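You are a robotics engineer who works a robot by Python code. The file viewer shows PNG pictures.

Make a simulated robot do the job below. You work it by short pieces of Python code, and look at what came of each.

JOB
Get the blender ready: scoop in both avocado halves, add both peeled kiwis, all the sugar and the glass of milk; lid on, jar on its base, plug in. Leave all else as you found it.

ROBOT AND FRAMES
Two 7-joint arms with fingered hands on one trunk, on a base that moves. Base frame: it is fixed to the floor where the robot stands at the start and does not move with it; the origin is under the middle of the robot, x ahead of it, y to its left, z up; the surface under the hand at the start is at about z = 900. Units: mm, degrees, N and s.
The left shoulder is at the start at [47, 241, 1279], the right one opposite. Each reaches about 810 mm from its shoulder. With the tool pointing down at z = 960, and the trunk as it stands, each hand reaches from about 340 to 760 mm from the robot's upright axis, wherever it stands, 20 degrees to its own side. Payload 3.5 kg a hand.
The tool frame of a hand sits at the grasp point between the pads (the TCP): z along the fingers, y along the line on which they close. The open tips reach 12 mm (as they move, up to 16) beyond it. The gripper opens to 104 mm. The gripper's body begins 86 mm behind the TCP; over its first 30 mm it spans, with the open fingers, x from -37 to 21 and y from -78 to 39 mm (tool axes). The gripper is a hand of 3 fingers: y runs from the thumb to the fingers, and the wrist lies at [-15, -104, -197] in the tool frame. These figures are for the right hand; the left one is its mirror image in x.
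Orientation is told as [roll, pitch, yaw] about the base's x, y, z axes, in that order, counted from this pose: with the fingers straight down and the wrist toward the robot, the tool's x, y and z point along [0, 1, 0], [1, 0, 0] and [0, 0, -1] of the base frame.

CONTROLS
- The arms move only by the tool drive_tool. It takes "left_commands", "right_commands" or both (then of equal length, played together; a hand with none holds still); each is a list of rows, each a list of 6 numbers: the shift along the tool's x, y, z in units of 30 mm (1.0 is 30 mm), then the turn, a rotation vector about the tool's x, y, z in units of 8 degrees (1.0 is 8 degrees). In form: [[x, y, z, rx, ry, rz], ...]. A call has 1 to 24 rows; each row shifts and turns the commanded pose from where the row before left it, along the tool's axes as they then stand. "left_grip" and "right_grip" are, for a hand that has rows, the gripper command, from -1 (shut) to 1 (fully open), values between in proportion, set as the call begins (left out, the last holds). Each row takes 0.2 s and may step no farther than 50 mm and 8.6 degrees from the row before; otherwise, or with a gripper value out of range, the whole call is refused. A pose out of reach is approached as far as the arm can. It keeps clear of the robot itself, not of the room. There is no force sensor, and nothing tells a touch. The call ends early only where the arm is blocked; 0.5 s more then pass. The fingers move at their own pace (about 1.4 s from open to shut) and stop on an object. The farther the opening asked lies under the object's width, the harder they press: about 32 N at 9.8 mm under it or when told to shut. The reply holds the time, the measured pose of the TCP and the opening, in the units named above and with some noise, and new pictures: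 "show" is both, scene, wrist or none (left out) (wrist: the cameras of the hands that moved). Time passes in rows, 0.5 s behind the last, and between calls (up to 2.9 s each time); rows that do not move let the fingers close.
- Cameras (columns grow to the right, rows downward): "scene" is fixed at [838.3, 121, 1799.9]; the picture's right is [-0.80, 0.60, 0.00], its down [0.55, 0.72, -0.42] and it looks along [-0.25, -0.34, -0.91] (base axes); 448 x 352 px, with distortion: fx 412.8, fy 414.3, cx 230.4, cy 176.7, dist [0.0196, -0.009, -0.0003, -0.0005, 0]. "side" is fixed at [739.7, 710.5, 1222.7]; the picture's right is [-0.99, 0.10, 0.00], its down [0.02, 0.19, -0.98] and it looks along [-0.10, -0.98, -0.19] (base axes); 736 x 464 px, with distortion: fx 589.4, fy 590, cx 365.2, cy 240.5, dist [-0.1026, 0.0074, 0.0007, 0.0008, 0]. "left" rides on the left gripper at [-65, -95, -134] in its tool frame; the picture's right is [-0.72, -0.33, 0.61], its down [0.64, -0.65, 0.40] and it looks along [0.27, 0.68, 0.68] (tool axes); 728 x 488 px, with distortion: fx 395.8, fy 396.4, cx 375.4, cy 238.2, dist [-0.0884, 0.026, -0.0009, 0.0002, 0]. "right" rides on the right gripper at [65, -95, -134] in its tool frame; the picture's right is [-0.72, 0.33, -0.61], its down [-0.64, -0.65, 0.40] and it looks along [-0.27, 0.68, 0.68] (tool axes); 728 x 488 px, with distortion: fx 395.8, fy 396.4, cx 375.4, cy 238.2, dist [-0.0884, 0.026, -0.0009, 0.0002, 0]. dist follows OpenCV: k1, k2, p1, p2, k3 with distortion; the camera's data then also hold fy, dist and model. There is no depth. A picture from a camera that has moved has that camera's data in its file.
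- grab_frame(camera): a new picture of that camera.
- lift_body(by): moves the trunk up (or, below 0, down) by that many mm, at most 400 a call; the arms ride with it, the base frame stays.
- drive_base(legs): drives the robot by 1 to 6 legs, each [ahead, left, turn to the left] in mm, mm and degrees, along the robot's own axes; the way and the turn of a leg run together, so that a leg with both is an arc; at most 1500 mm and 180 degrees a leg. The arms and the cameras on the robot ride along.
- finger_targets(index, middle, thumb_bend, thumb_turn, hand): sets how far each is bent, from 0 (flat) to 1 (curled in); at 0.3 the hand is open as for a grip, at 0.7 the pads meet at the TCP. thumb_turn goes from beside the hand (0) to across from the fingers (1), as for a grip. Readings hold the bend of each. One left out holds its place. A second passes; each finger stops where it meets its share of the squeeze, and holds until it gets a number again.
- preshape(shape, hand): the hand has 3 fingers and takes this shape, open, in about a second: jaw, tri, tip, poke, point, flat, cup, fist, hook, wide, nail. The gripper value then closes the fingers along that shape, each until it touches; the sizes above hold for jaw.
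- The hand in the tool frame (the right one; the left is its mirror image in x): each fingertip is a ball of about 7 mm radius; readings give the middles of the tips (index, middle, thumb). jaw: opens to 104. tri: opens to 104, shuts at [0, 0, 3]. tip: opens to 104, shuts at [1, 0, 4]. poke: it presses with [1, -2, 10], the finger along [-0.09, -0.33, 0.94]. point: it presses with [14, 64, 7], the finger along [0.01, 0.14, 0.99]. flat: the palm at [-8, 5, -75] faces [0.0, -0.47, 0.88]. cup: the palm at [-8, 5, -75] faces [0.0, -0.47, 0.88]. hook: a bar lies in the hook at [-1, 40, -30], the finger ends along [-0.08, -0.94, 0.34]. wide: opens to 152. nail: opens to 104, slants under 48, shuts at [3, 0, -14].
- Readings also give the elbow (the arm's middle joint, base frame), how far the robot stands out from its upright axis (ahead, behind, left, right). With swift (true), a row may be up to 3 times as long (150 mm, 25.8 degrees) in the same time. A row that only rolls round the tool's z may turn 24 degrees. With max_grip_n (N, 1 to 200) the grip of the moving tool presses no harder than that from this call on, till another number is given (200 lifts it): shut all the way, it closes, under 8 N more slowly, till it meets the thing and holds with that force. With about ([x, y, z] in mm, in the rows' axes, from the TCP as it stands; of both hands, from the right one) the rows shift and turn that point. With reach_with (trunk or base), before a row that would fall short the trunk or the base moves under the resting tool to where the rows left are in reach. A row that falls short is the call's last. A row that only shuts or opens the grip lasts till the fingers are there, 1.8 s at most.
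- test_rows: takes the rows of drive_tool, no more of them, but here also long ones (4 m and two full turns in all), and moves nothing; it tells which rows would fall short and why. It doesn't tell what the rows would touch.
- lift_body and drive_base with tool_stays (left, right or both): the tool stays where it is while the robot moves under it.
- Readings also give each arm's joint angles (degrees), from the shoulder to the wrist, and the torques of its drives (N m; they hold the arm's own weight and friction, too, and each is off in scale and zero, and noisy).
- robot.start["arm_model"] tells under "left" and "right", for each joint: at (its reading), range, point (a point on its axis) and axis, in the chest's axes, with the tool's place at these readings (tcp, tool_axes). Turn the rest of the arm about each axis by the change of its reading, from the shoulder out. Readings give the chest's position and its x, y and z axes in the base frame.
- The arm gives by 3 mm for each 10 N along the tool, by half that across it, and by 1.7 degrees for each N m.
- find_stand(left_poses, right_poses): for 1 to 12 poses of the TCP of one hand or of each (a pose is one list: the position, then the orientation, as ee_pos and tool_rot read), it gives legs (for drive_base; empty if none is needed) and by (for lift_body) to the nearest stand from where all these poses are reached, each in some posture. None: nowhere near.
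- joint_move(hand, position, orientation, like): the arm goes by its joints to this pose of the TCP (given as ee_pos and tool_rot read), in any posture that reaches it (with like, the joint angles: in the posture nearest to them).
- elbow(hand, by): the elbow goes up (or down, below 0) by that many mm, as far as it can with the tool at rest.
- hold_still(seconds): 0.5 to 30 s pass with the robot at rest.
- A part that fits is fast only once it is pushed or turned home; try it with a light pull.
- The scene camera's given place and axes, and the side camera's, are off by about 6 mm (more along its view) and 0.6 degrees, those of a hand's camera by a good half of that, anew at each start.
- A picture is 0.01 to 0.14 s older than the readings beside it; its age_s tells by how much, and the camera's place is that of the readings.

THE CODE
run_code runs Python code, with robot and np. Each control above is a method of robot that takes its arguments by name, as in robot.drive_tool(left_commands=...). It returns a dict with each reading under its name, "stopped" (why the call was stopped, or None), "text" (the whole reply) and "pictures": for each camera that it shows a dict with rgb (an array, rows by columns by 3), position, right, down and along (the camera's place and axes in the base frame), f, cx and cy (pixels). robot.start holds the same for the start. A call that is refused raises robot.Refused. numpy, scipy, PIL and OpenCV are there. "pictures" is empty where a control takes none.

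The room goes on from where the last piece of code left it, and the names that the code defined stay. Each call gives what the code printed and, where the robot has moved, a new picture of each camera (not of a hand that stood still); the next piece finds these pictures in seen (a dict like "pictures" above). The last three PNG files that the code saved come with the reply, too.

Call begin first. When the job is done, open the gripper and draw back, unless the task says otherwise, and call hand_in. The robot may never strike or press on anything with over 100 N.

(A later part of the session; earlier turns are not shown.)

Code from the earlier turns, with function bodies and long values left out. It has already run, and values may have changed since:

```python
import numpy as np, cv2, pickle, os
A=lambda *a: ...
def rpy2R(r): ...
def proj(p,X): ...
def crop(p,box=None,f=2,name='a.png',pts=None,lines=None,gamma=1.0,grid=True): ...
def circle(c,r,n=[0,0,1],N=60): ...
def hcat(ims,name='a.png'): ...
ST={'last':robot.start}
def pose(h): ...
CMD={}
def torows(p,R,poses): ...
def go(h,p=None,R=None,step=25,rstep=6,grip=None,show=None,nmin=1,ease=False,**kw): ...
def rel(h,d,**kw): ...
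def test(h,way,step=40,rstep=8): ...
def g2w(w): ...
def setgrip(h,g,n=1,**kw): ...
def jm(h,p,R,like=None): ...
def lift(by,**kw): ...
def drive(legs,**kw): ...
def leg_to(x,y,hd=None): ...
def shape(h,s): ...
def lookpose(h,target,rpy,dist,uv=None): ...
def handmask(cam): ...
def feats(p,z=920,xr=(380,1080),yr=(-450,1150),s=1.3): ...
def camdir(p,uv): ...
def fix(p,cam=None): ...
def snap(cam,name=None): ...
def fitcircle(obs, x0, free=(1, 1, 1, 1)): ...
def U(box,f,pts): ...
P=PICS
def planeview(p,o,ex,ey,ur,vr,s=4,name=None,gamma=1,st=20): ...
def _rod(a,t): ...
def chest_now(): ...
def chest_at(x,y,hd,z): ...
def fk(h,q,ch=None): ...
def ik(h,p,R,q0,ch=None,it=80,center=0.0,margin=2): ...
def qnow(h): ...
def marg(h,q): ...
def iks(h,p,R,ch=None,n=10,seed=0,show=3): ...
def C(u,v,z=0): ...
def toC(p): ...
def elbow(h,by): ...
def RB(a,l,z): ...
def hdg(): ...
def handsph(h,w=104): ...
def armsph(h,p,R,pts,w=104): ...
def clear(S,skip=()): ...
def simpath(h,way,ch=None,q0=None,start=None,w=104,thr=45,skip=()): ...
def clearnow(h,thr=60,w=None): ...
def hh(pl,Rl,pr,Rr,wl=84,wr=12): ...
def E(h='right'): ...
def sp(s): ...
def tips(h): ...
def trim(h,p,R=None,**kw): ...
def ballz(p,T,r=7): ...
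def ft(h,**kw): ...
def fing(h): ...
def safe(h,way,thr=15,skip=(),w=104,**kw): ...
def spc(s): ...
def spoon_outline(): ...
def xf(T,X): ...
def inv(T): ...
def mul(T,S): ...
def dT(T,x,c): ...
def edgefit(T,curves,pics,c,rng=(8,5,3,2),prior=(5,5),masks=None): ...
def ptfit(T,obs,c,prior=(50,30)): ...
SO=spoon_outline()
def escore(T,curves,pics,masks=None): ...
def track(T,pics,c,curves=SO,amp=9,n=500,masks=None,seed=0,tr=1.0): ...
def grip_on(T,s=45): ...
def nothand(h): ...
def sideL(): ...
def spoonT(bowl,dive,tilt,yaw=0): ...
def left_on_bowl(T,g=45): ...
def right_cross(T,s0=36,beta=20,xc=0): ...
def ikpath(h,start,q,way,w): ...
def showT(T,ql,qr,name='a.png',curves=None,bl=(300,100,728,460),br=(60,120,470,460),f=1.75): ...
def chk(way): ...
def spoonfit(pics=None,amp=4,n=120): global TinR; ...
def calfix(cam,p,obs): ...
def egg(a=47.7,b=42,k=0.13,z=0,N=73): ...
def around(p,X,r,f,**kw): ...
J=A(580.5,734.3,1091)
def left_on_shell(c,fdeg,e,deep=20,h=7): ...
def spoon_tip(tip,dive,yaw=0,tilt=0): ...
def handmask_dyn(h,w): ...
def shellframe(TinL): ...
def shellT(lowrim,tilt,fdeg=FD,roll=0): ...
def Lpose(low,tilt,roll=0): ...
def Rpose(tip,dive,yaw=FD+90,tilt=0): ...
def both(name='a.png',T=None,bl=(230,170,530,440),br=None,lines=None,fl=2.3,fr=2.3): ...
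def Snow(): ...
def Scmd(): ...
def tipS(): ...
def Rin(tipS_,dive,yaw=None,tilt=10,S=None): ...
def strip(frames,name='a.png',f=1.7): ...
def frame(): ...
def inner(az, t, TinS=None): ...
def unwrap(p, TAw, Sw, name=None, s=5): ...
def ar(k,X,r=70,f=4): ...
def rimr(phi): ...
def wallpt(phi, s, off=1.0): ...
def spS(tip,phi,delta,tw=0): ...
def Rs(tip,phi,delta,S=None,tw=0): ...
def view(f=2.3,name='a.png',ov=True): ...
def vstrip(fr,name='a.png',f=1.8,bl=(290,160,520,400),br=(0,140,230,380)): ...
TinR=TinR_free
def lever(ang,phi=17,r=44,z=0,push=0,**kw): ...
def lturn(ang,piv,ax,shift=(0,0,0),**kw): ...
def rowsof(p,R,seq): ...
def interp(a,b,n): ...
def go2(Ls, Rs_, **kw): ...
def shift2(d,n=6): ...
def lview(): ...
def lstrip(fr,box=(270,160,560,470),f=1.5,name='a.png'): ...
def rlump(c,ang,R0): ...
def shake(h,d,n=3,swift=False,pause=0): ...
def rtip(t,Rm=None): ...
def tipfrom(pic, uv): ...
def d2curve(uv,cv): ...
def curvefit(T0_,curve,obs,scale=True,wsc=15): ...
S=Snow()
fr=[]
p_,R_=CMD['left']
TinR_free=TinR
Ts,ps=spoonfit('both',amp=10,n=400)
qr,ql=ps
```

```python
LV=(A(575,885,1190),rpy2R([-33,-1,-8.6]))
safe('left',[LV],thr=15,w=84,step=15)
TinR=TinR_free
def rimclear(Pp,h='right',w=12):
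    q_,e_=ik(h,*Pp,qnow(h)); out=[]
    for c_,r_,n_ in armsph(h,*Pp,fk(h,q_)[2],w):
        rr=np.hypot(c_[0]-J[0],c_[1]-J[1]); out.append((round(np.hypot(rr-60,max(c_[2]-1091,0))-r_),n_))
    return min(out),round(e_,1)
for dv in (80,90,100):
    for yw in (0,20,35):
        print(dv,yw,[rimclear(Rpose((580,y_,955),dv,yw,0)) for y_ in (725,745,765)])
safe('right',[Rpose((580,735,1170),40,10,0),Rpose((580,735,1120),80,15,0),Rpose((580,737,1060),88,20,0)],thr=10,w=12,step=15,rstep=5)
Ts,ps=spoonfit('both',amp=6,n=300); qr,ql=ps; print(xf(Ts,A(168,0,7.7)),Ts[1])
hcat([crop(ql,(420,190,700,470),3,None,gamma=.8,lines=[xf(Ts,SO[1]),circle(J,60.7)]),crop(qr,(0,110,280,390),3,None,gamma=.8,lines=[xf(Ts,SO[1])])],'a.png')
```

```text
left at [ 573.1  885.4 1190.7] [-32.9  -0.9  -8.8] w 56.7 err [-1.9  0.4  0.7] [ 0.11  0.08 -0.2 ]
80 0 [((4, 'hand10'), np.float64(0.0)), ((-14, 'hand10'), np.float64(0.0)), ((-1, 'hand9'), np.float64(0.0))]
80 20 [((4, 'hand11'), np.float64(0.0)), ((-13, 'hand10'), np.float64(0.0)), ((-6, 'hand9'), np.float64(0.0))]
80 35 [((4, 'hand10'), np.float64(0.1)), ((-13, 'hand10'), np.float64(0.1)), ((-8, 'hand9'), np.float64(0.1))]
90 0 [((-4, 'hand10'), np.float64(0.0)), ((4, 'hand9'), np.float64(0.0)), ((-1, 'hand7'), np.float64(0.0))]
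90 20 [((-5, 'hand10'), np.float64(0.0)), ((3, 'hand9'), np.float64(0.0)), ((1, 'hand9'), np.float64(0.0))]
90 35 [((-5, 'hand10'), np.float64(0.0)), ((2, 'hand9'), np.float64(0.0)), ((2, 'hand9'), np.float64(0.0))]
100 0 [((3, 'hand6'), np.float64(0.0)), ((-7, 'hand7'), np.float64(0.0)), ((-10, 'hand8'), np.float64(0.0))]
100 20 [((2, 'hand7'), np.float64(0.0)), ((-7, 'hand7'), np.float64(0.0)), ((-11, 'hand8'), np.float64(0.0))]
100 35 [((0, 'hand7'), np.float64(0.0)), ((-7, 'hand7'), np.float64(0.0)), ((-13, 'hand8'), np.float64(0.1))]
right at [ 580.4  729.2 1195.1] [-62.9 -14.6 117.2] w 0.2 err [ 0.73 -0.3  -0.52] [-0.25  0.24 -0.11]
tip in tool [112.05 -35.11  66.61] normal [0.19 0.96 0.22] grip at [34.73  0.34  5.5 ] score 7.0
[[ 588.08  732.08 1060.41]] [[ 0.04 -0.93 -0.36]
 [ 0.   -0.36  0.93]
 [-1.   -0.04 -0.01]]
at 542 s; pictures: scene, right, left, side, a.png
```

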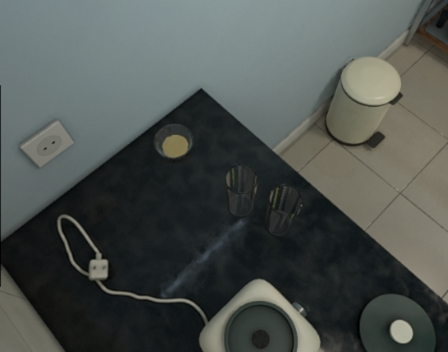

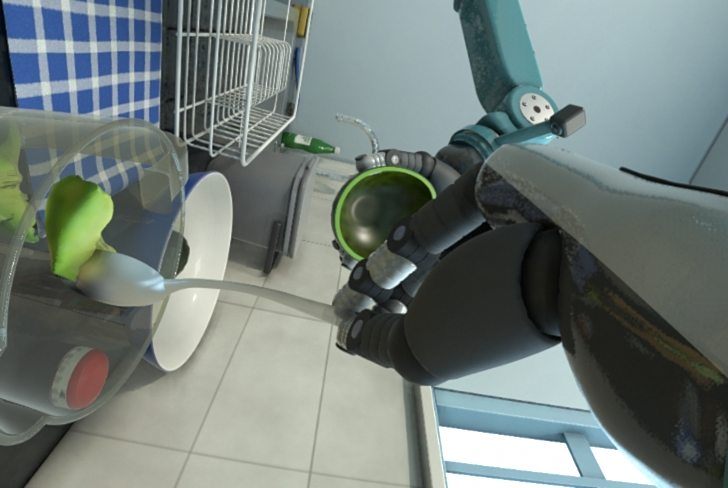

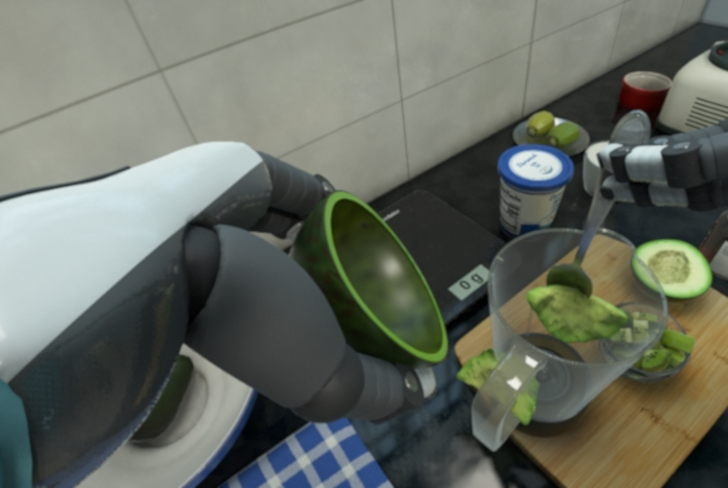

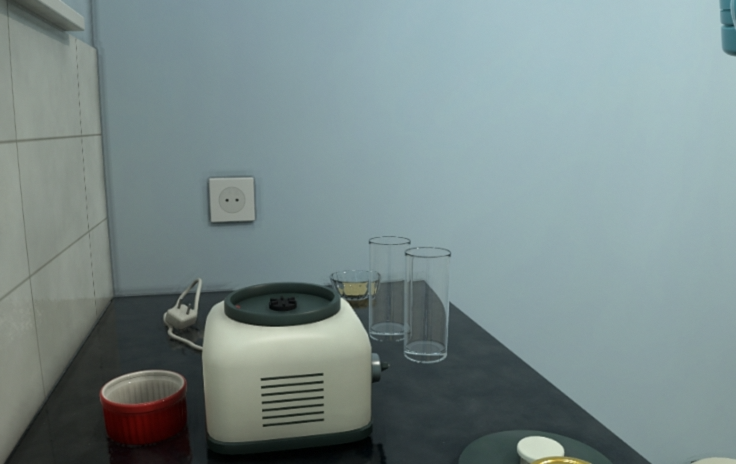

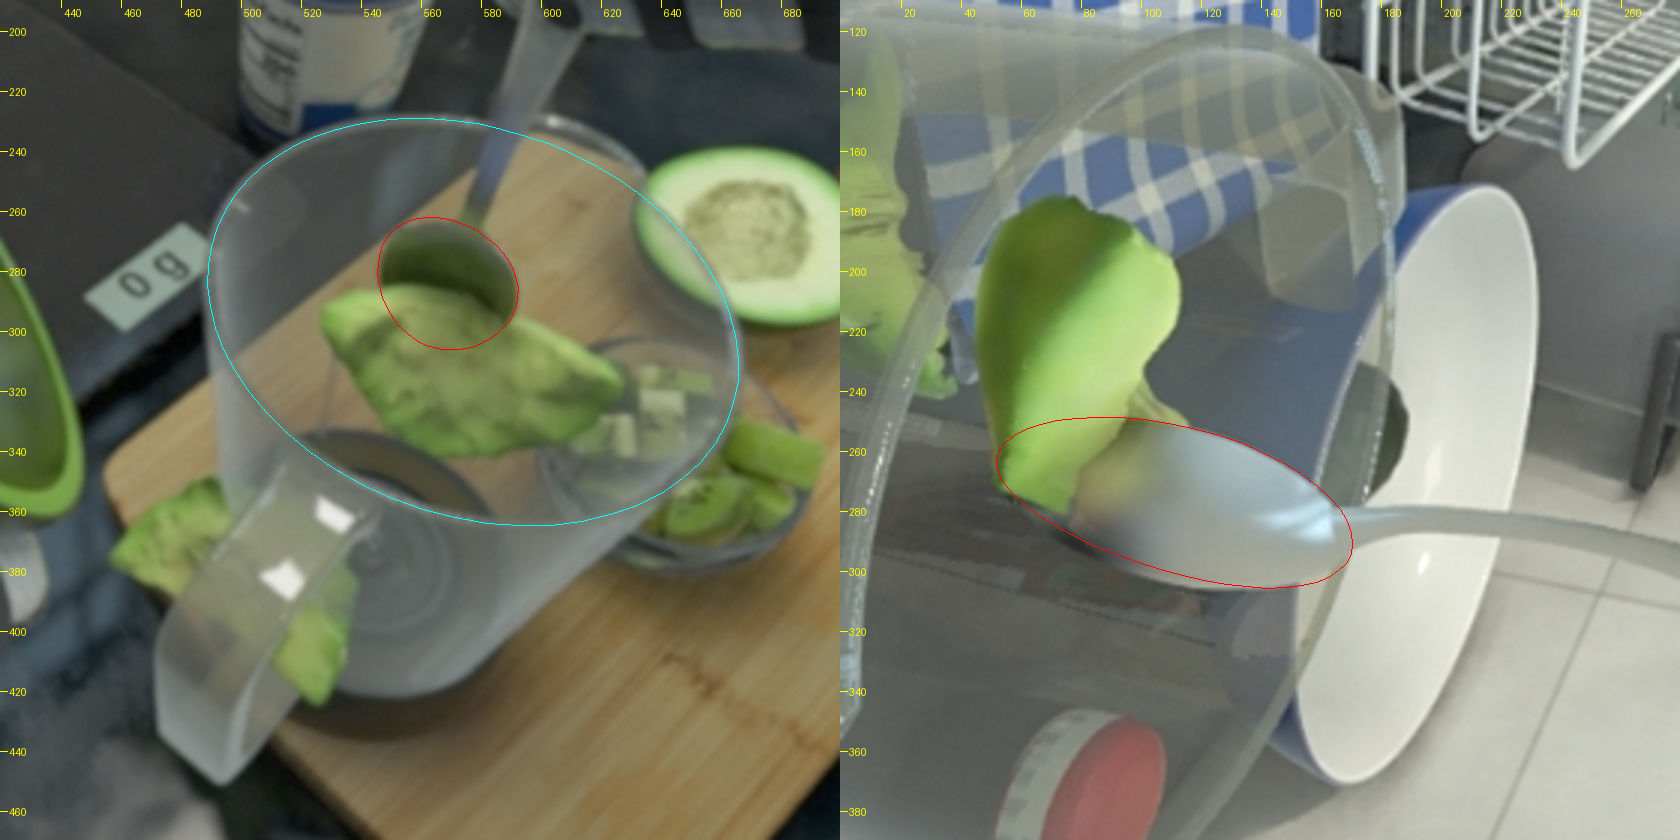

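```python
pa=P['A_l1']
for z_ in (930,940,950,960): print(z_,proj(pa,A(J[0],J[1],z_))[0])
crop(pa,(400,360,530,470),6,'c.png',gamma=.8,lines=[circle(A(J[0],J[1],945),47),circle(A(J[0],J[1],945),32)])
fr=[];frr=[]
for t_,dv,yw in (((582,738,1000),89,30),((582,741,975),90,35),((582,742,962),90,35)):
    Pp=Rpose(t_,dv,yw,0); print(rimclear(Pp)); safe('right',[Pp],thr=-25,w=12,step=8); fr.append(lview()); frr.append(snap('right'))
lstrip(fr,box=(420,210,680,470),f=1.7); lstrip(frr,box=(0,100,380,380),f=1.5,name='b.png')
```

```text
930 [459.41 427.96]
940 [459.69 424.  ]
950 [459.98 419.86]
960 [460.28 415.52]
((40, 'hand10'), np.float64(0.0))
right at [ 583.9  731.1 1134.4] [-60.7 -16.6 125.9] w 0.2 err [ 2.36 -1.71 -0.5 ] [-0.16 -0.03  0.12]
((19, 'hand10'), np.float64(0.0))
right at [ 583.   736.8 1109. ] [-60.9 -15.8 131. ] w 0.2 err [ 2.36 -0.92 -0.96] [ 0.18 -0.14  0.16]
((9, 'hand9'), np.float64(0.0))
right at [ 581.3  738.8 1096.9] [-60.9 -15.8 130.9] w 0.2 err [ 0.66  0.08 -0.06] [ 0.18 -0.14  0.06]
at 546 s; pictures: scene, right, side, c.png, a.png, b.png
```

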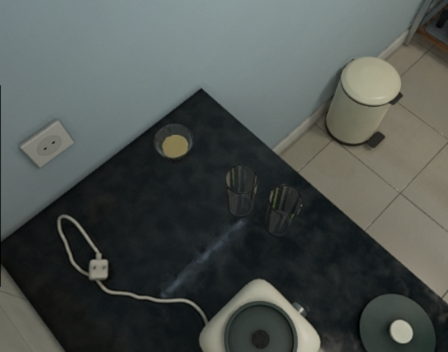

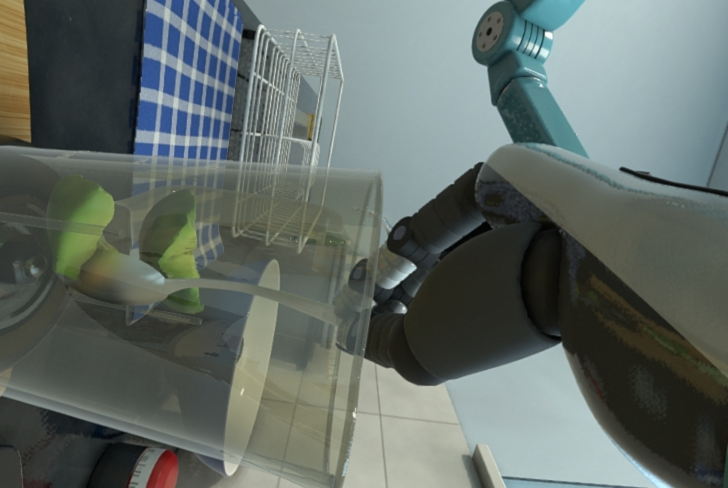

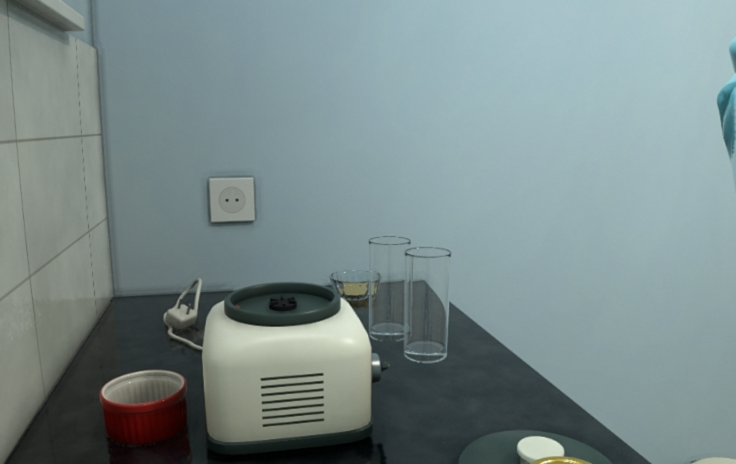

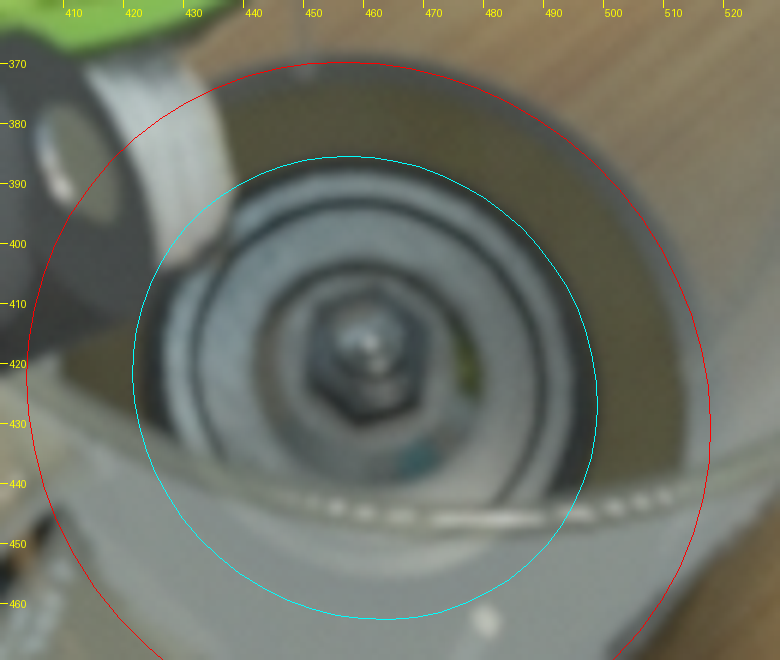

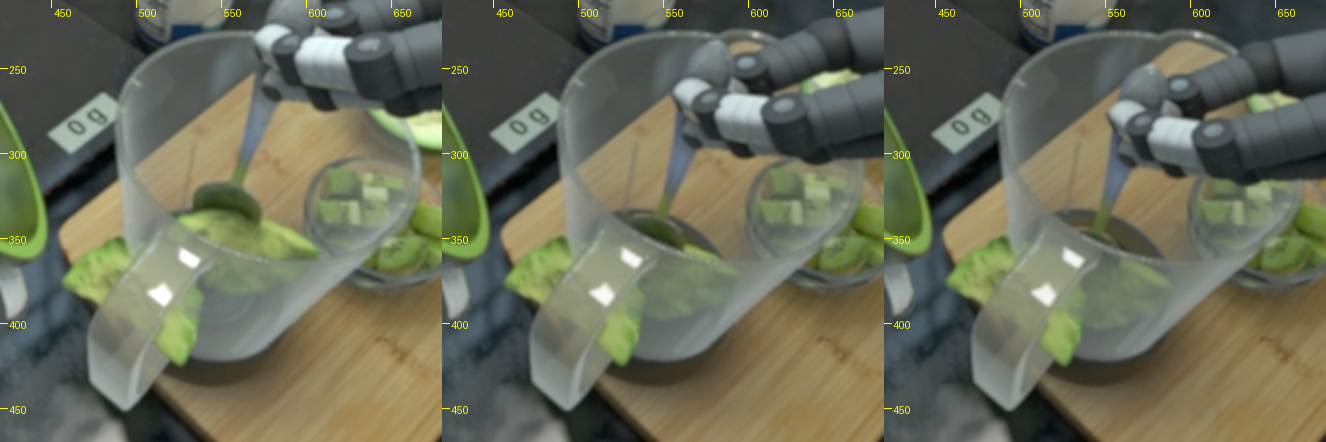

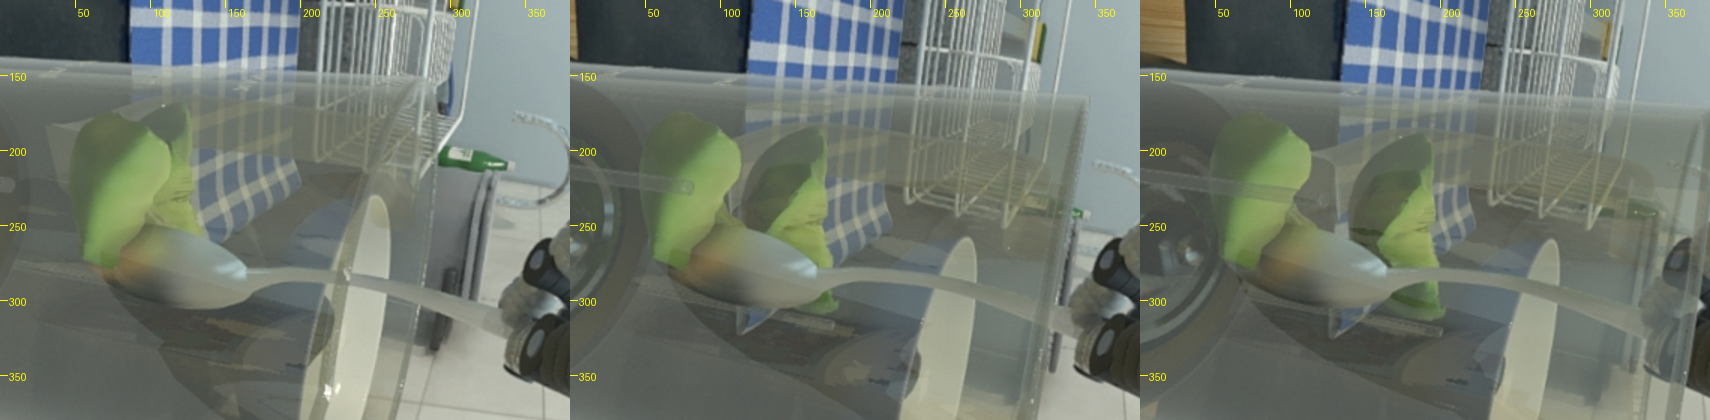

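```python
fr=[];frr=[]
nd=A(np.cos(np.radians(130)),np.sin(np.radians(130)),0); Jc=A(J[0],J[1],0)
for r_,z_ in ((24,968),(34,968),(42,970),(10,975)):
    Pp=Rpose(Jc+nd*r_+A(0,0,z_),87,38,0); rc=rimclear(Pp); print(rc)
    assert rc[0][0]>3
    safe('right',[Pp],thr=-25,w=12,step=5); fr.append(lview()); frr.append(snap('right'))
lstrip(fr,box=(420,210,680,470),f=1.7); lstrip(frr,box=(0,100,260,380),f=1.7,name='b.png')
```

```text
((11, 'hand9'), np.float64(0.0))
right at [ 569.5  743.1 1102.8] [-61.  -18.4 134. ] w 0.2 err [ 1.27 -0.68  0.13] [-0.24 -0.25  0.13]
((10, 'hand9'), np.float64(0.0))
right at [ 562.6  751.3 1102.6] [-61.  -18.8 134. ] w 0.2 err [ 0.8  -0.14 -0.07] [0.05 0.03 0.13]
((8, 'hand8'), np.float64(0.2))
right at [ 558.3  757.5 1104.7] [-61.  -18.8 134. ] w 0.2 err [ 1.64 -0.06  0.03] [0.05 0.03 0.13]
((15, 'hand10'), np.float64(0.0))
right at [ 578.2  732.4 1109.2] [-61. -19. 134.] w 0.2 err [ 0.97 -0.65 -0.47] [0.2  0.17 0.13]
at 551 s; pictures: scene, right, side, a.png, b.png
```

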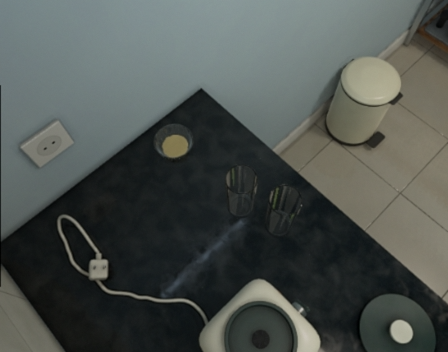

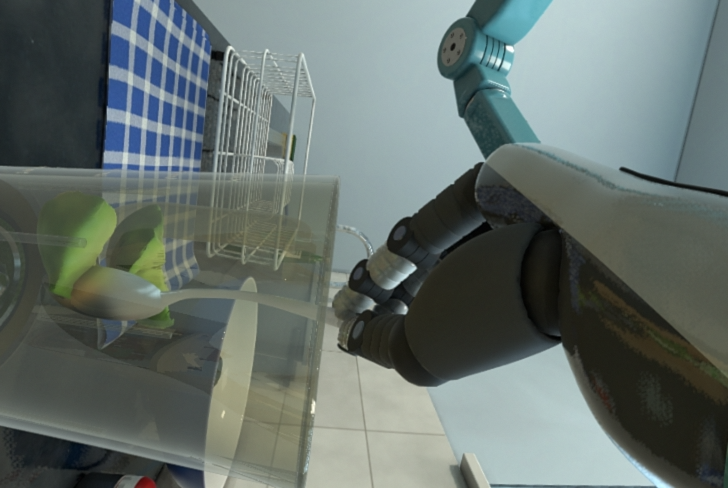

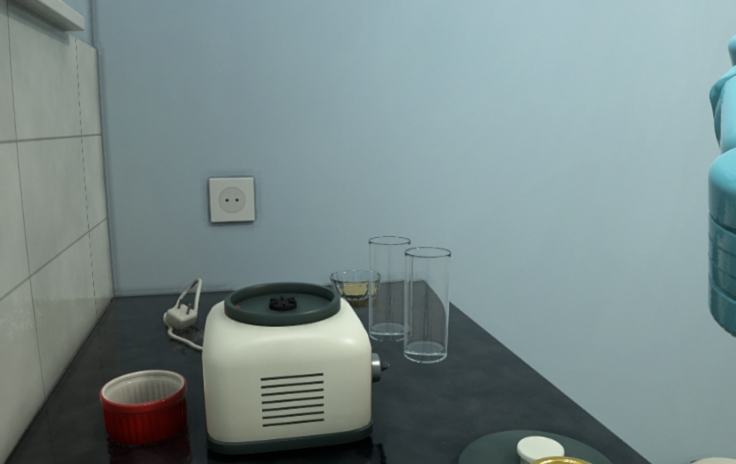

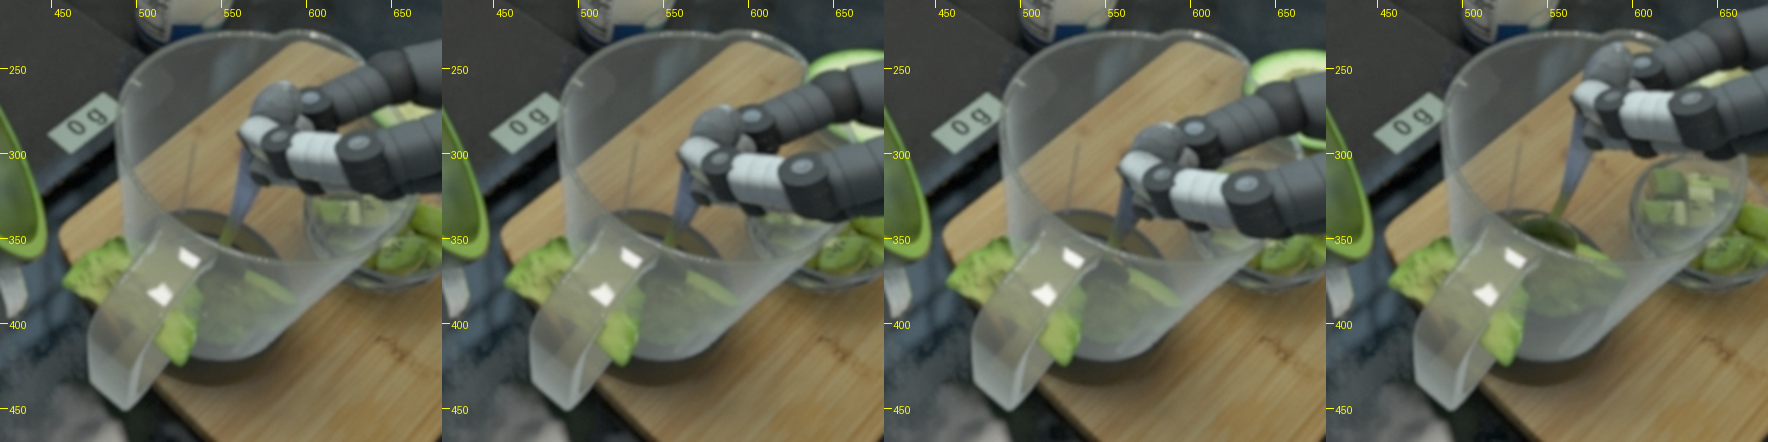

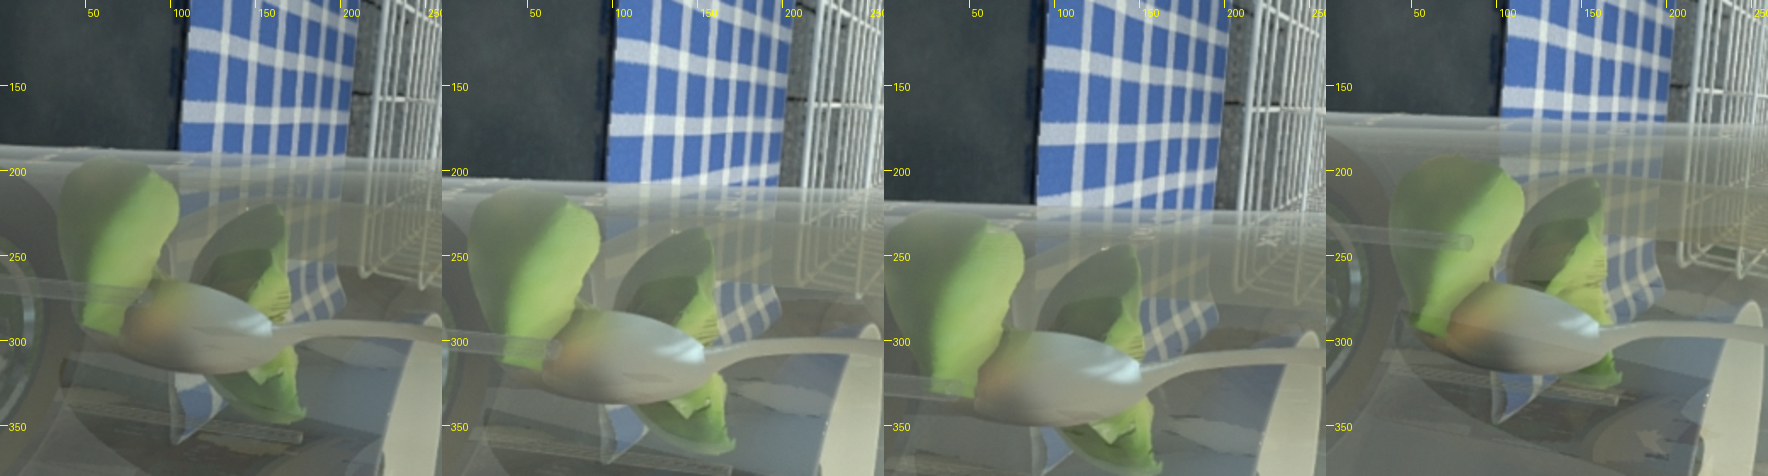

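```python
safe('right',[(CMD['right'][0]+A(3,-8,90),CMD['right'][1])],thr=-25,w=12,step=15)
Ts,ps=spoonfit('both',amp=9,n=400); qr,ql=ps; print(xf(Ts,A(168,0,7.7)),Ts[1])
hcat([crop(ql,(420,190,700,470),3,None,gamma=.8,lines=[xf(Ts,SO[1]),circle(J,60.7)]),crop(qr,(0,110,280,390),3,None,gamma=.8,lines=[xf(Ts,SO[1])])],'a.png')
for az,yw in ((170,55),(180,65),(30,-35),(20,-50)):
    nd=A(np.cos(np.radians(az)),np.sin(np.radians(az)),0)
    for dv in (80,87):
        print(az,yw,dv,[rimclear(Rpose(Jc+nd*r_+A(0,0,972),dv,yw,0)) for r_ in (5,25,42)], hh(*pose('left'),*Rpose(Jc+nd*42+A(0,0,972),dv,yw,0))[0])
```

```text
right at [ 580.9  723.5 1200.3] [-61.  -18.9 134.1] w 0.2 err [ 0.67 -1.55  0.63] [0.12 0.1  0.23]
tip in tool [112.59 -34.12  69.08] normal [0.18 0.96 0.22] grip at [33.34  0.05  5.21] score 7.2
[[ 578.05  736.13 1065.43]] [[-0.03 -0.79 -0.62]
 [ 0.06 -0.62  0.79]
 [-1.   -0.01  0.07]]
170 55 80 [((5, 'hand10'), np.float64(0.2)), ((4, 'hand10'), np.float64(0.0)), ((5, 'hand10'), np.float64(0.2))] 148
170 55 87 [((12, 'hand10'), np.float64(0.0)), ((14, 'hand10'), np.float64(0.0)), ((11, 'hand8'), np.float64(0.0))] 143
180 65 80 [((5, 'hand10'), np.float64(8.7)), ((4, 'hand10'), np.float64(0.0)), ((5, 'hand10'), np.float64(0.0))] 152
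180 65 87 [((12, 'hand10'), np.float64(0.1)), ((14, 'hand10'), np.float64(0.1)), ((11, 'hand8'), np.float64(0.0))] 150
30 -35 80 [((4, 'hand10'), np.float64(0.0)), ((10, 'hand10'), np.float64(0.2)), ((7, 'hand9'), np.float64(0.0))] 82
30 -35 87 [((13, 'hand10'), np.float64(0.1)), ((16, 'hand9'), np.float64(0.0)), ((11, 'hand8'), np.float64(0.0))] 64
20 -50 80 [((4, 'hand10'), np.float64(0.0)), ((10, 'hand10'), np.float64(0.0)), ((7, 'hand9'), np.float64(0.0))] 77
20 -50 87 [((13, 'hand10'), np.float64(0.0)), ((16, 'hand9'), np.float64(0.1)), ((11, 'hand8'), np.float64(0.0))] 60
at 553 s; pictures: scene, right, side, a.png
```

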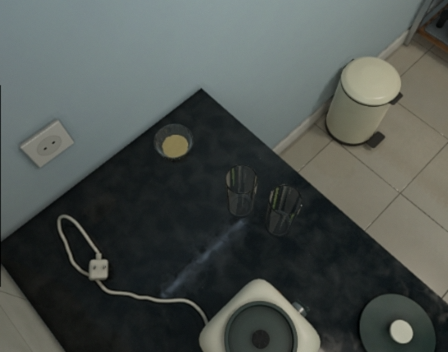

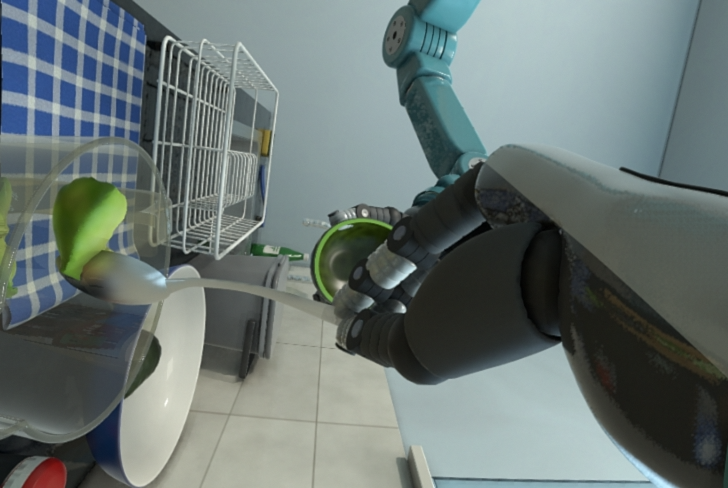

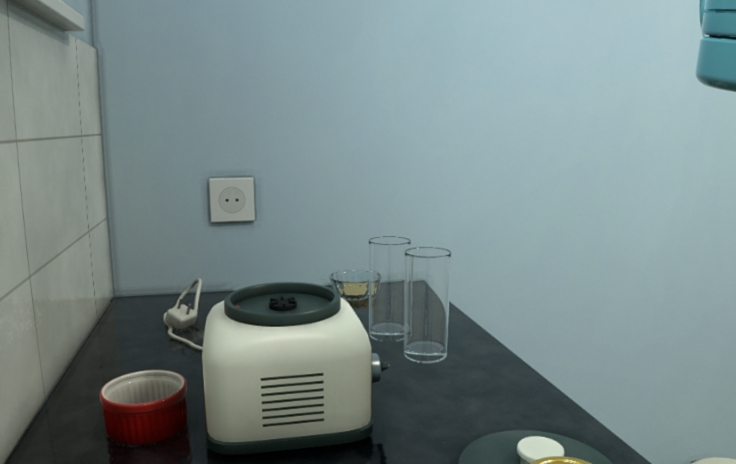

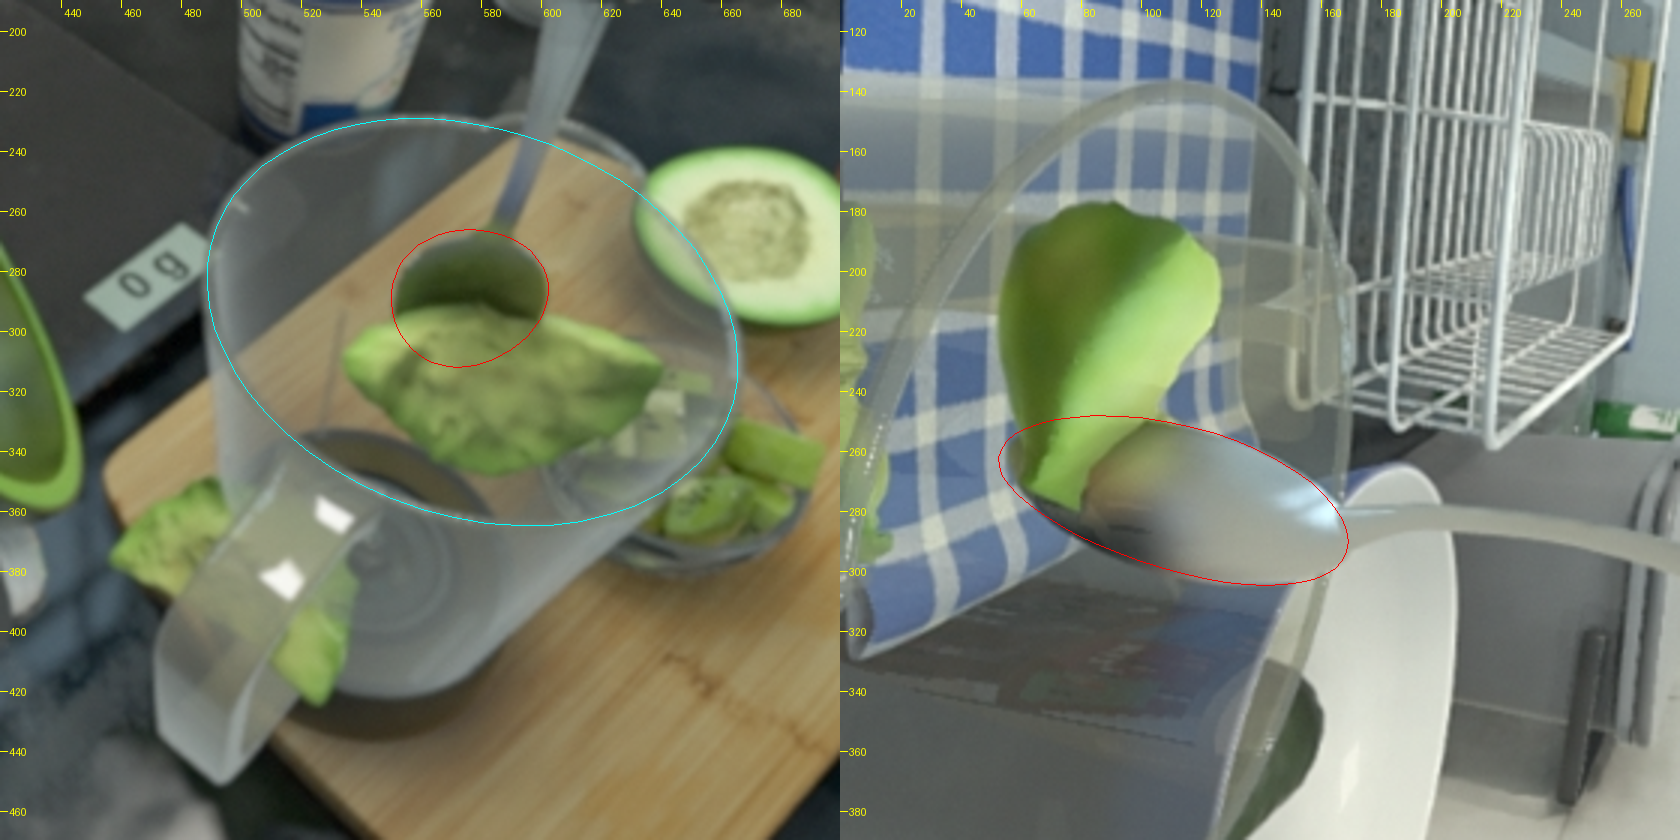

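```python
fr=[];frr=[]
def wipe(az,yw,seq,dv=87):
    nd=A(np.cos(np.radians(az)),np.sin(np.radians(az)),0)
    for r_,z_ in seq:
        Pp=Rpose(Jc+nd*r_+A(0,0,z_),dv,yw,0); rc=rimclear(Pp)
        assert rc[0][0]>3,rc
        safe('right',[Pp],thr=-25,w=12,step=8 if abs(z_-CMD['right'][0][2]+134)<15 else 15); fr.append(lview()); frr.append(snap('right'))
safe('right',[Rpose(Jc+A(-3,-2,1040),87,55,0)],thr=-25,w=12,step=15)
wipe(178,55,((8,972),(26,972),(38,972),(41,985),(5,985)))
lstrip(fr,box=(440,240,660,470),f=1.6); lstrip(frr,box=(0,130,220,380),f=1.6,name='b.png')
```

```text
right at [ 582.5  725.  1176.6] [-60.3 -18.2 150.7] w 0.2 err [-1.09  0.24  0.52] [ 0.19 -0.19 -0.02]
right at [ 578.8  728.8 1109.1] [-60.3 -18.1 150.7] w 0.2 err [0.21 1.76 1.02] [ 0.15 -0.28 -0.02]
right at [ 561.3  726.9 1108.6] [-60.2 -18.1 150.5] w 0.2 err [ 0.7  -0.77  0.52] [ 0.06 -0.23 -0.19]
right at [ 548.7  727.3 1108.7] [-60.2 -18.1 150.6] w 0.2 err [ 0.09 -0.79  0.62] [ 0.06 -0.23 -0.09]
right at [ 546.1  727.  1120.7] [-60.2 -18.1 150.6] w 0.2 err [ 0.49 -1.2  -0.38] [ 0.06 -0.23 -0.09]
right at [ 582.2  726.6 1121. ] [-60.2 -18.1 150.6] w 0.2 err [ 0.61 -0.34 -0.08] [ 0.06 -0.23 -0.09]
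at 559 s; pictures: scene, right, side, a.png, b.png
```

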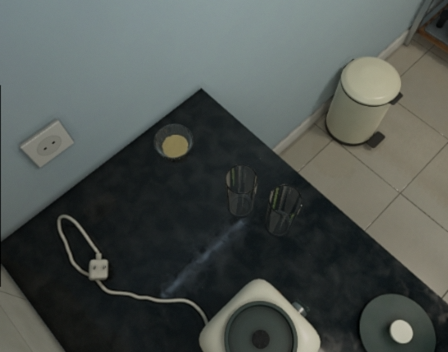

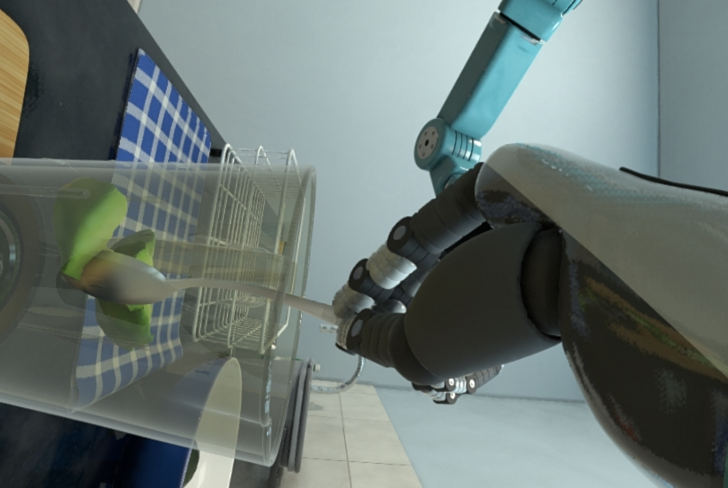

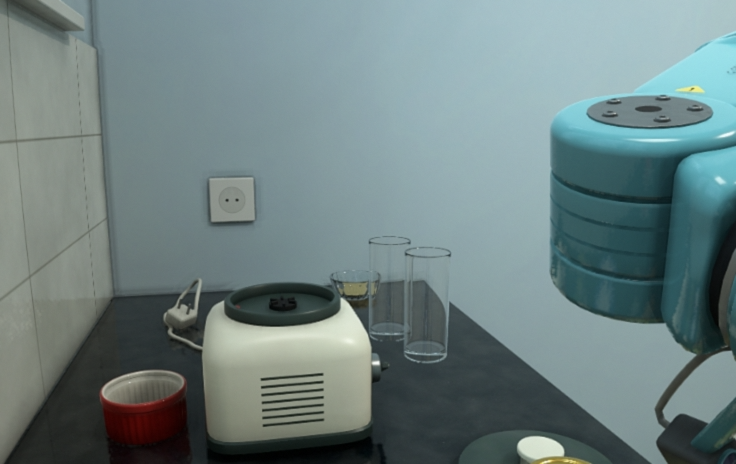

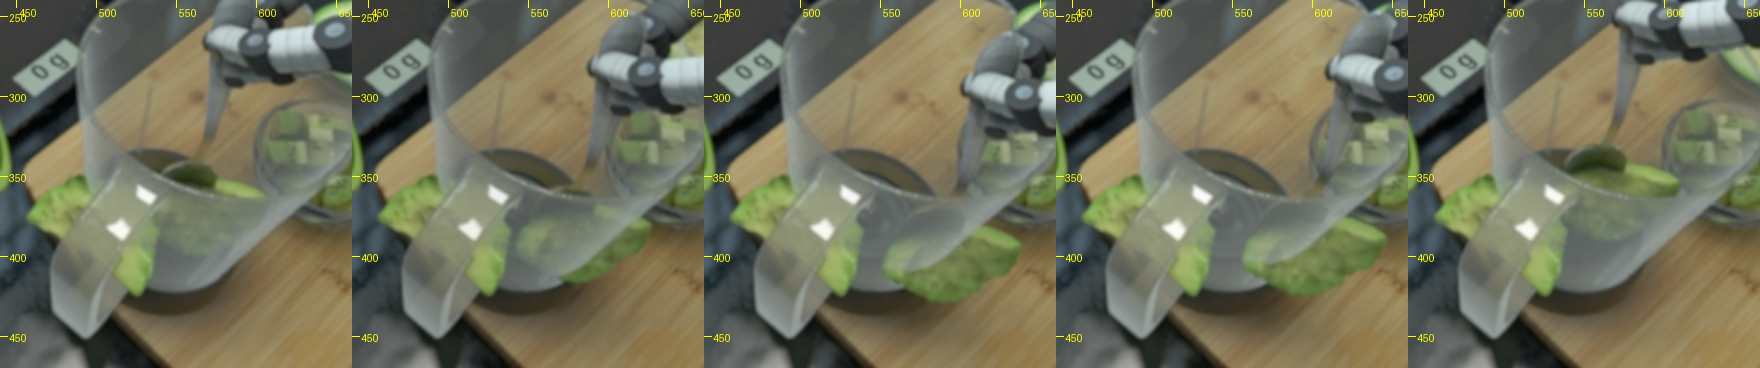

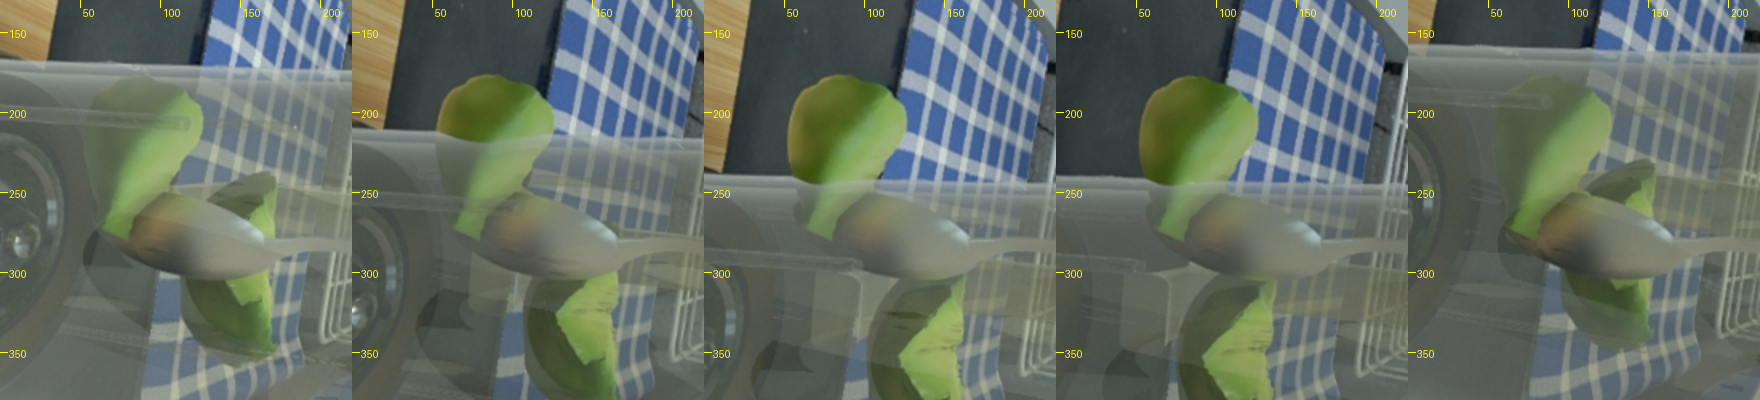

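```python
fr=[];frr=[]
wipe(165,70,((8,975),(36,972),(46,972),(54,984),(8,984)))
lstrip(fr,box=(440,240,660,470),f=1.6); lstrip(frr,box=(0,130,220,380),f=1.6,name='b.png')
```

```text
right at [ 582.2  730.5 1110.2] [-60.  -18.2 165.7] w 0.2 err [ 1.6  -0.17 -0.88] [-0.04 -0.06  0.07]
right at [ 555.5  736.2 1107.6] [-60.  -18.2 165.7] w 0.2 err [ 1.94 -1.71 -0.48] [-0.04 -0.06  0.07]
right at [ 546.5  739.4 1106.3] [-60.1 -18.1 165.7] w 0.2 err [ 2.6  -1.1  -1.78] [ 0.03 -0.18  0.04]
right at [ 537.   743.8 1119.7] [-60.1 -18.1 165.7] w 0.2 err [ 0.83  1.23 -0.38] [ 0.03 -0.18  0.04]
right at [ 580.7  730.4 1119.8] [-60.2 -18.4 165.9] w 0.2 err [ 0.1  -0.27 -0.28] [0.19 0.08 0.21]
at 565 s; pictures: scene, right, side, a.png, b.png
```

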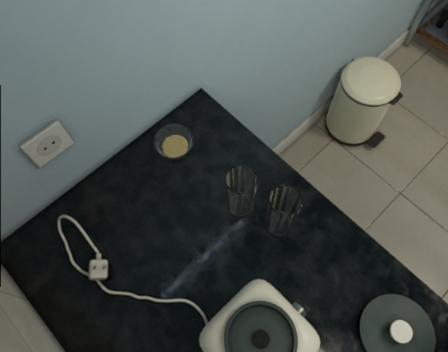

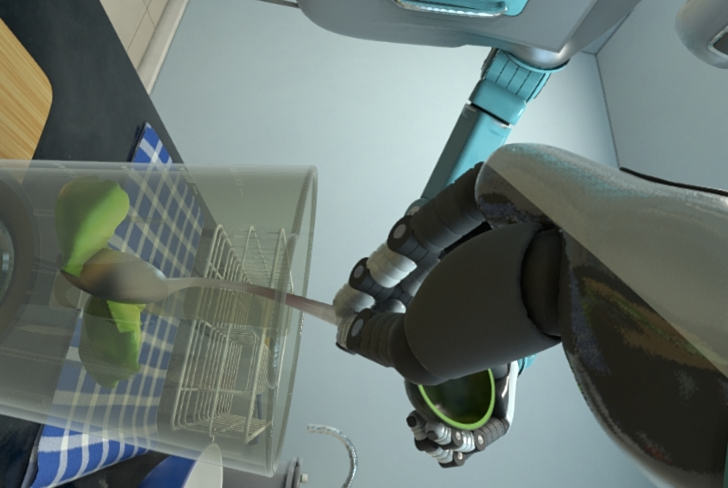

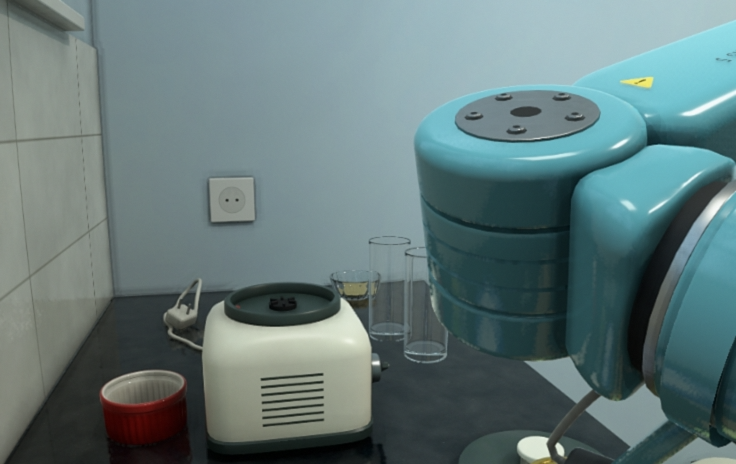

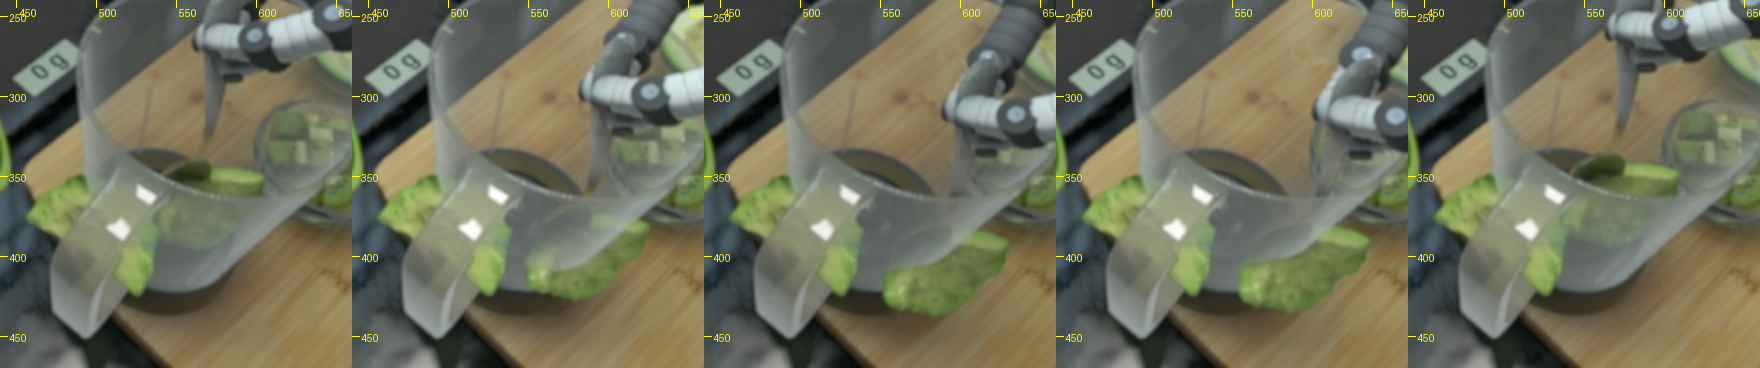

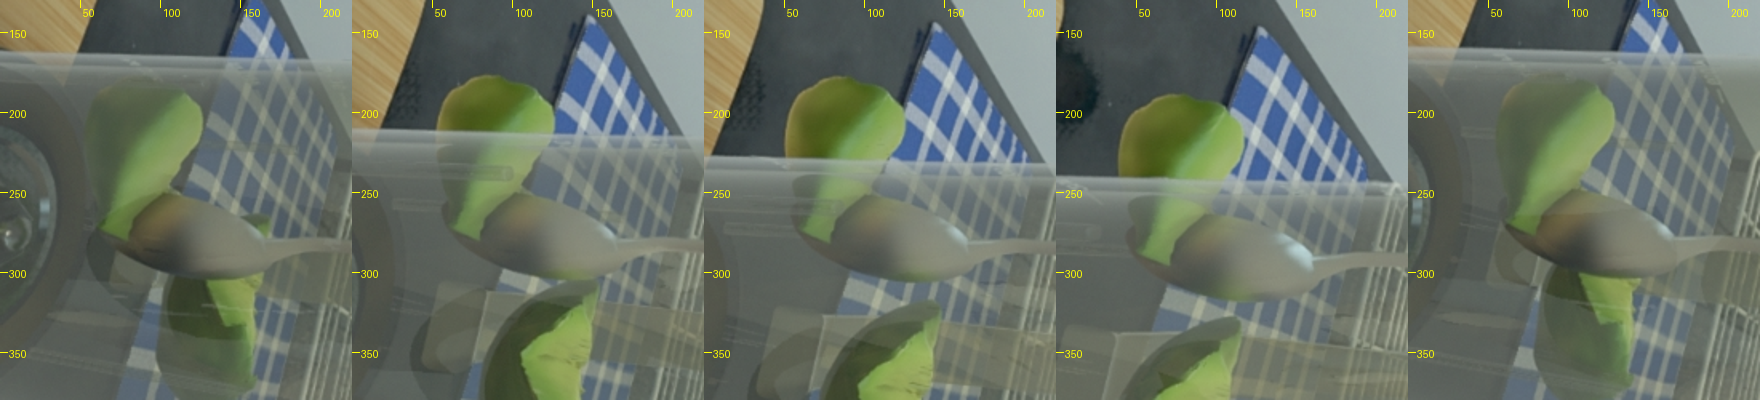

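```python
safe('right',[Rpose(Jc+A(0,0,1045),87,55,0)],thr=-25,w=12,step=15)
def knockpose(az,dv,over,s_=97):
    Rk=spoon_tip((0,0,0),dv,az-90,0)[1]; nd=A(np.cos(np.radians(az)),np.sin(np.radians(az)),0)
    rimp=J+nd*58.5; org=rimp-Rk@A(s_,0,16)+Rk[:,2]*over
    return mul((org,Rk),inv(TinR))
for az in (140,125,60):
    for dv in (112,122):
        out=[]
        for ov in (-40,12):
            Pp=knockpose(az,dv,ov); tp=xf(mul(Pp,TinR),A(168,0,7.7))[0]; q_,e_=ik('right',*Pp,qnow('right'))
            out.append((rimclear(Pp)[0],round(float(e_),1),hh(*pose('left'),*Pp)[0],np.round(tp-J).tolist(),np.round(q_).astype(int).tolist()))
        print(az,dv,out)
```

```text
right at [ 587.9  726.3 1180.1] [-60.1 -18.4 150.6] w 0.2 err [ 1.31 -0.46 -0.98] [ 0.13  0.08 -0.06]
140 112 [((64, 'hand8'), 0.0, 105, [10.0, -8.0, -48.0], [95, 37, -106, 97, -35, 30, 40]), ((53, 'hand11'), 0.0, 80, [-27.0, 23.0, -67.0], [96, 33, -111, 103, -37, 20, 43])]
140 122 [((64, 'hand8'), 0.0, 95, [15.0, -13.0, -35.0], [105, 33, -116, 103, -44, 22, 50]), ((52, 'hand11'), 0.2, 79, [-18.0, 15.0, -62.0], [108, 26, -124, 108, -44, 9, 53])]
125 112 [((64, 'hand8'), 0.0, 92, [7.0, -11.0, -48.0], [107, 33, -122, 106, -36, 6, 56]), ((53, 'hand11'), 0.1, 60, [-20.0, 29.0, -67.0], [109, 24, -127, 108, -31, -5, 55])]
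125 122 [((64, 'hand8'), 0.0, 80, [12.0, -16.0, -35.0], [121, 21, -136, 109, -38, -3, 66]), ((52, 'hand11'), 0.0, 58, [-14.0, 20.0, -62.0], [120, 11, -138, 110, -30, -12, 62])]
60 112 [((64, 'hand8'), 0.0, 35, [-6.0, -11.0, -48.0], [121, -5, -133, 102, 41, -60, 53]), ((53, 'hand11'), 0.0, -8, [18.0, 31.0, -67.0], [115, -12, -134, 88, 44, -56, 49])]
60 122 [((64, 'hand8'), 0.2, 17, [-10.0, -17.0, -35.0], [132, -21, -145, 92, 65, -41, 46]), ((52, 'hand11'), 0.0, -6, [12.0, 21.0, -62.0], [118, -21, -141, 77, 66, -46, 34])]
at 567 s; pictures: scene, right, side
```

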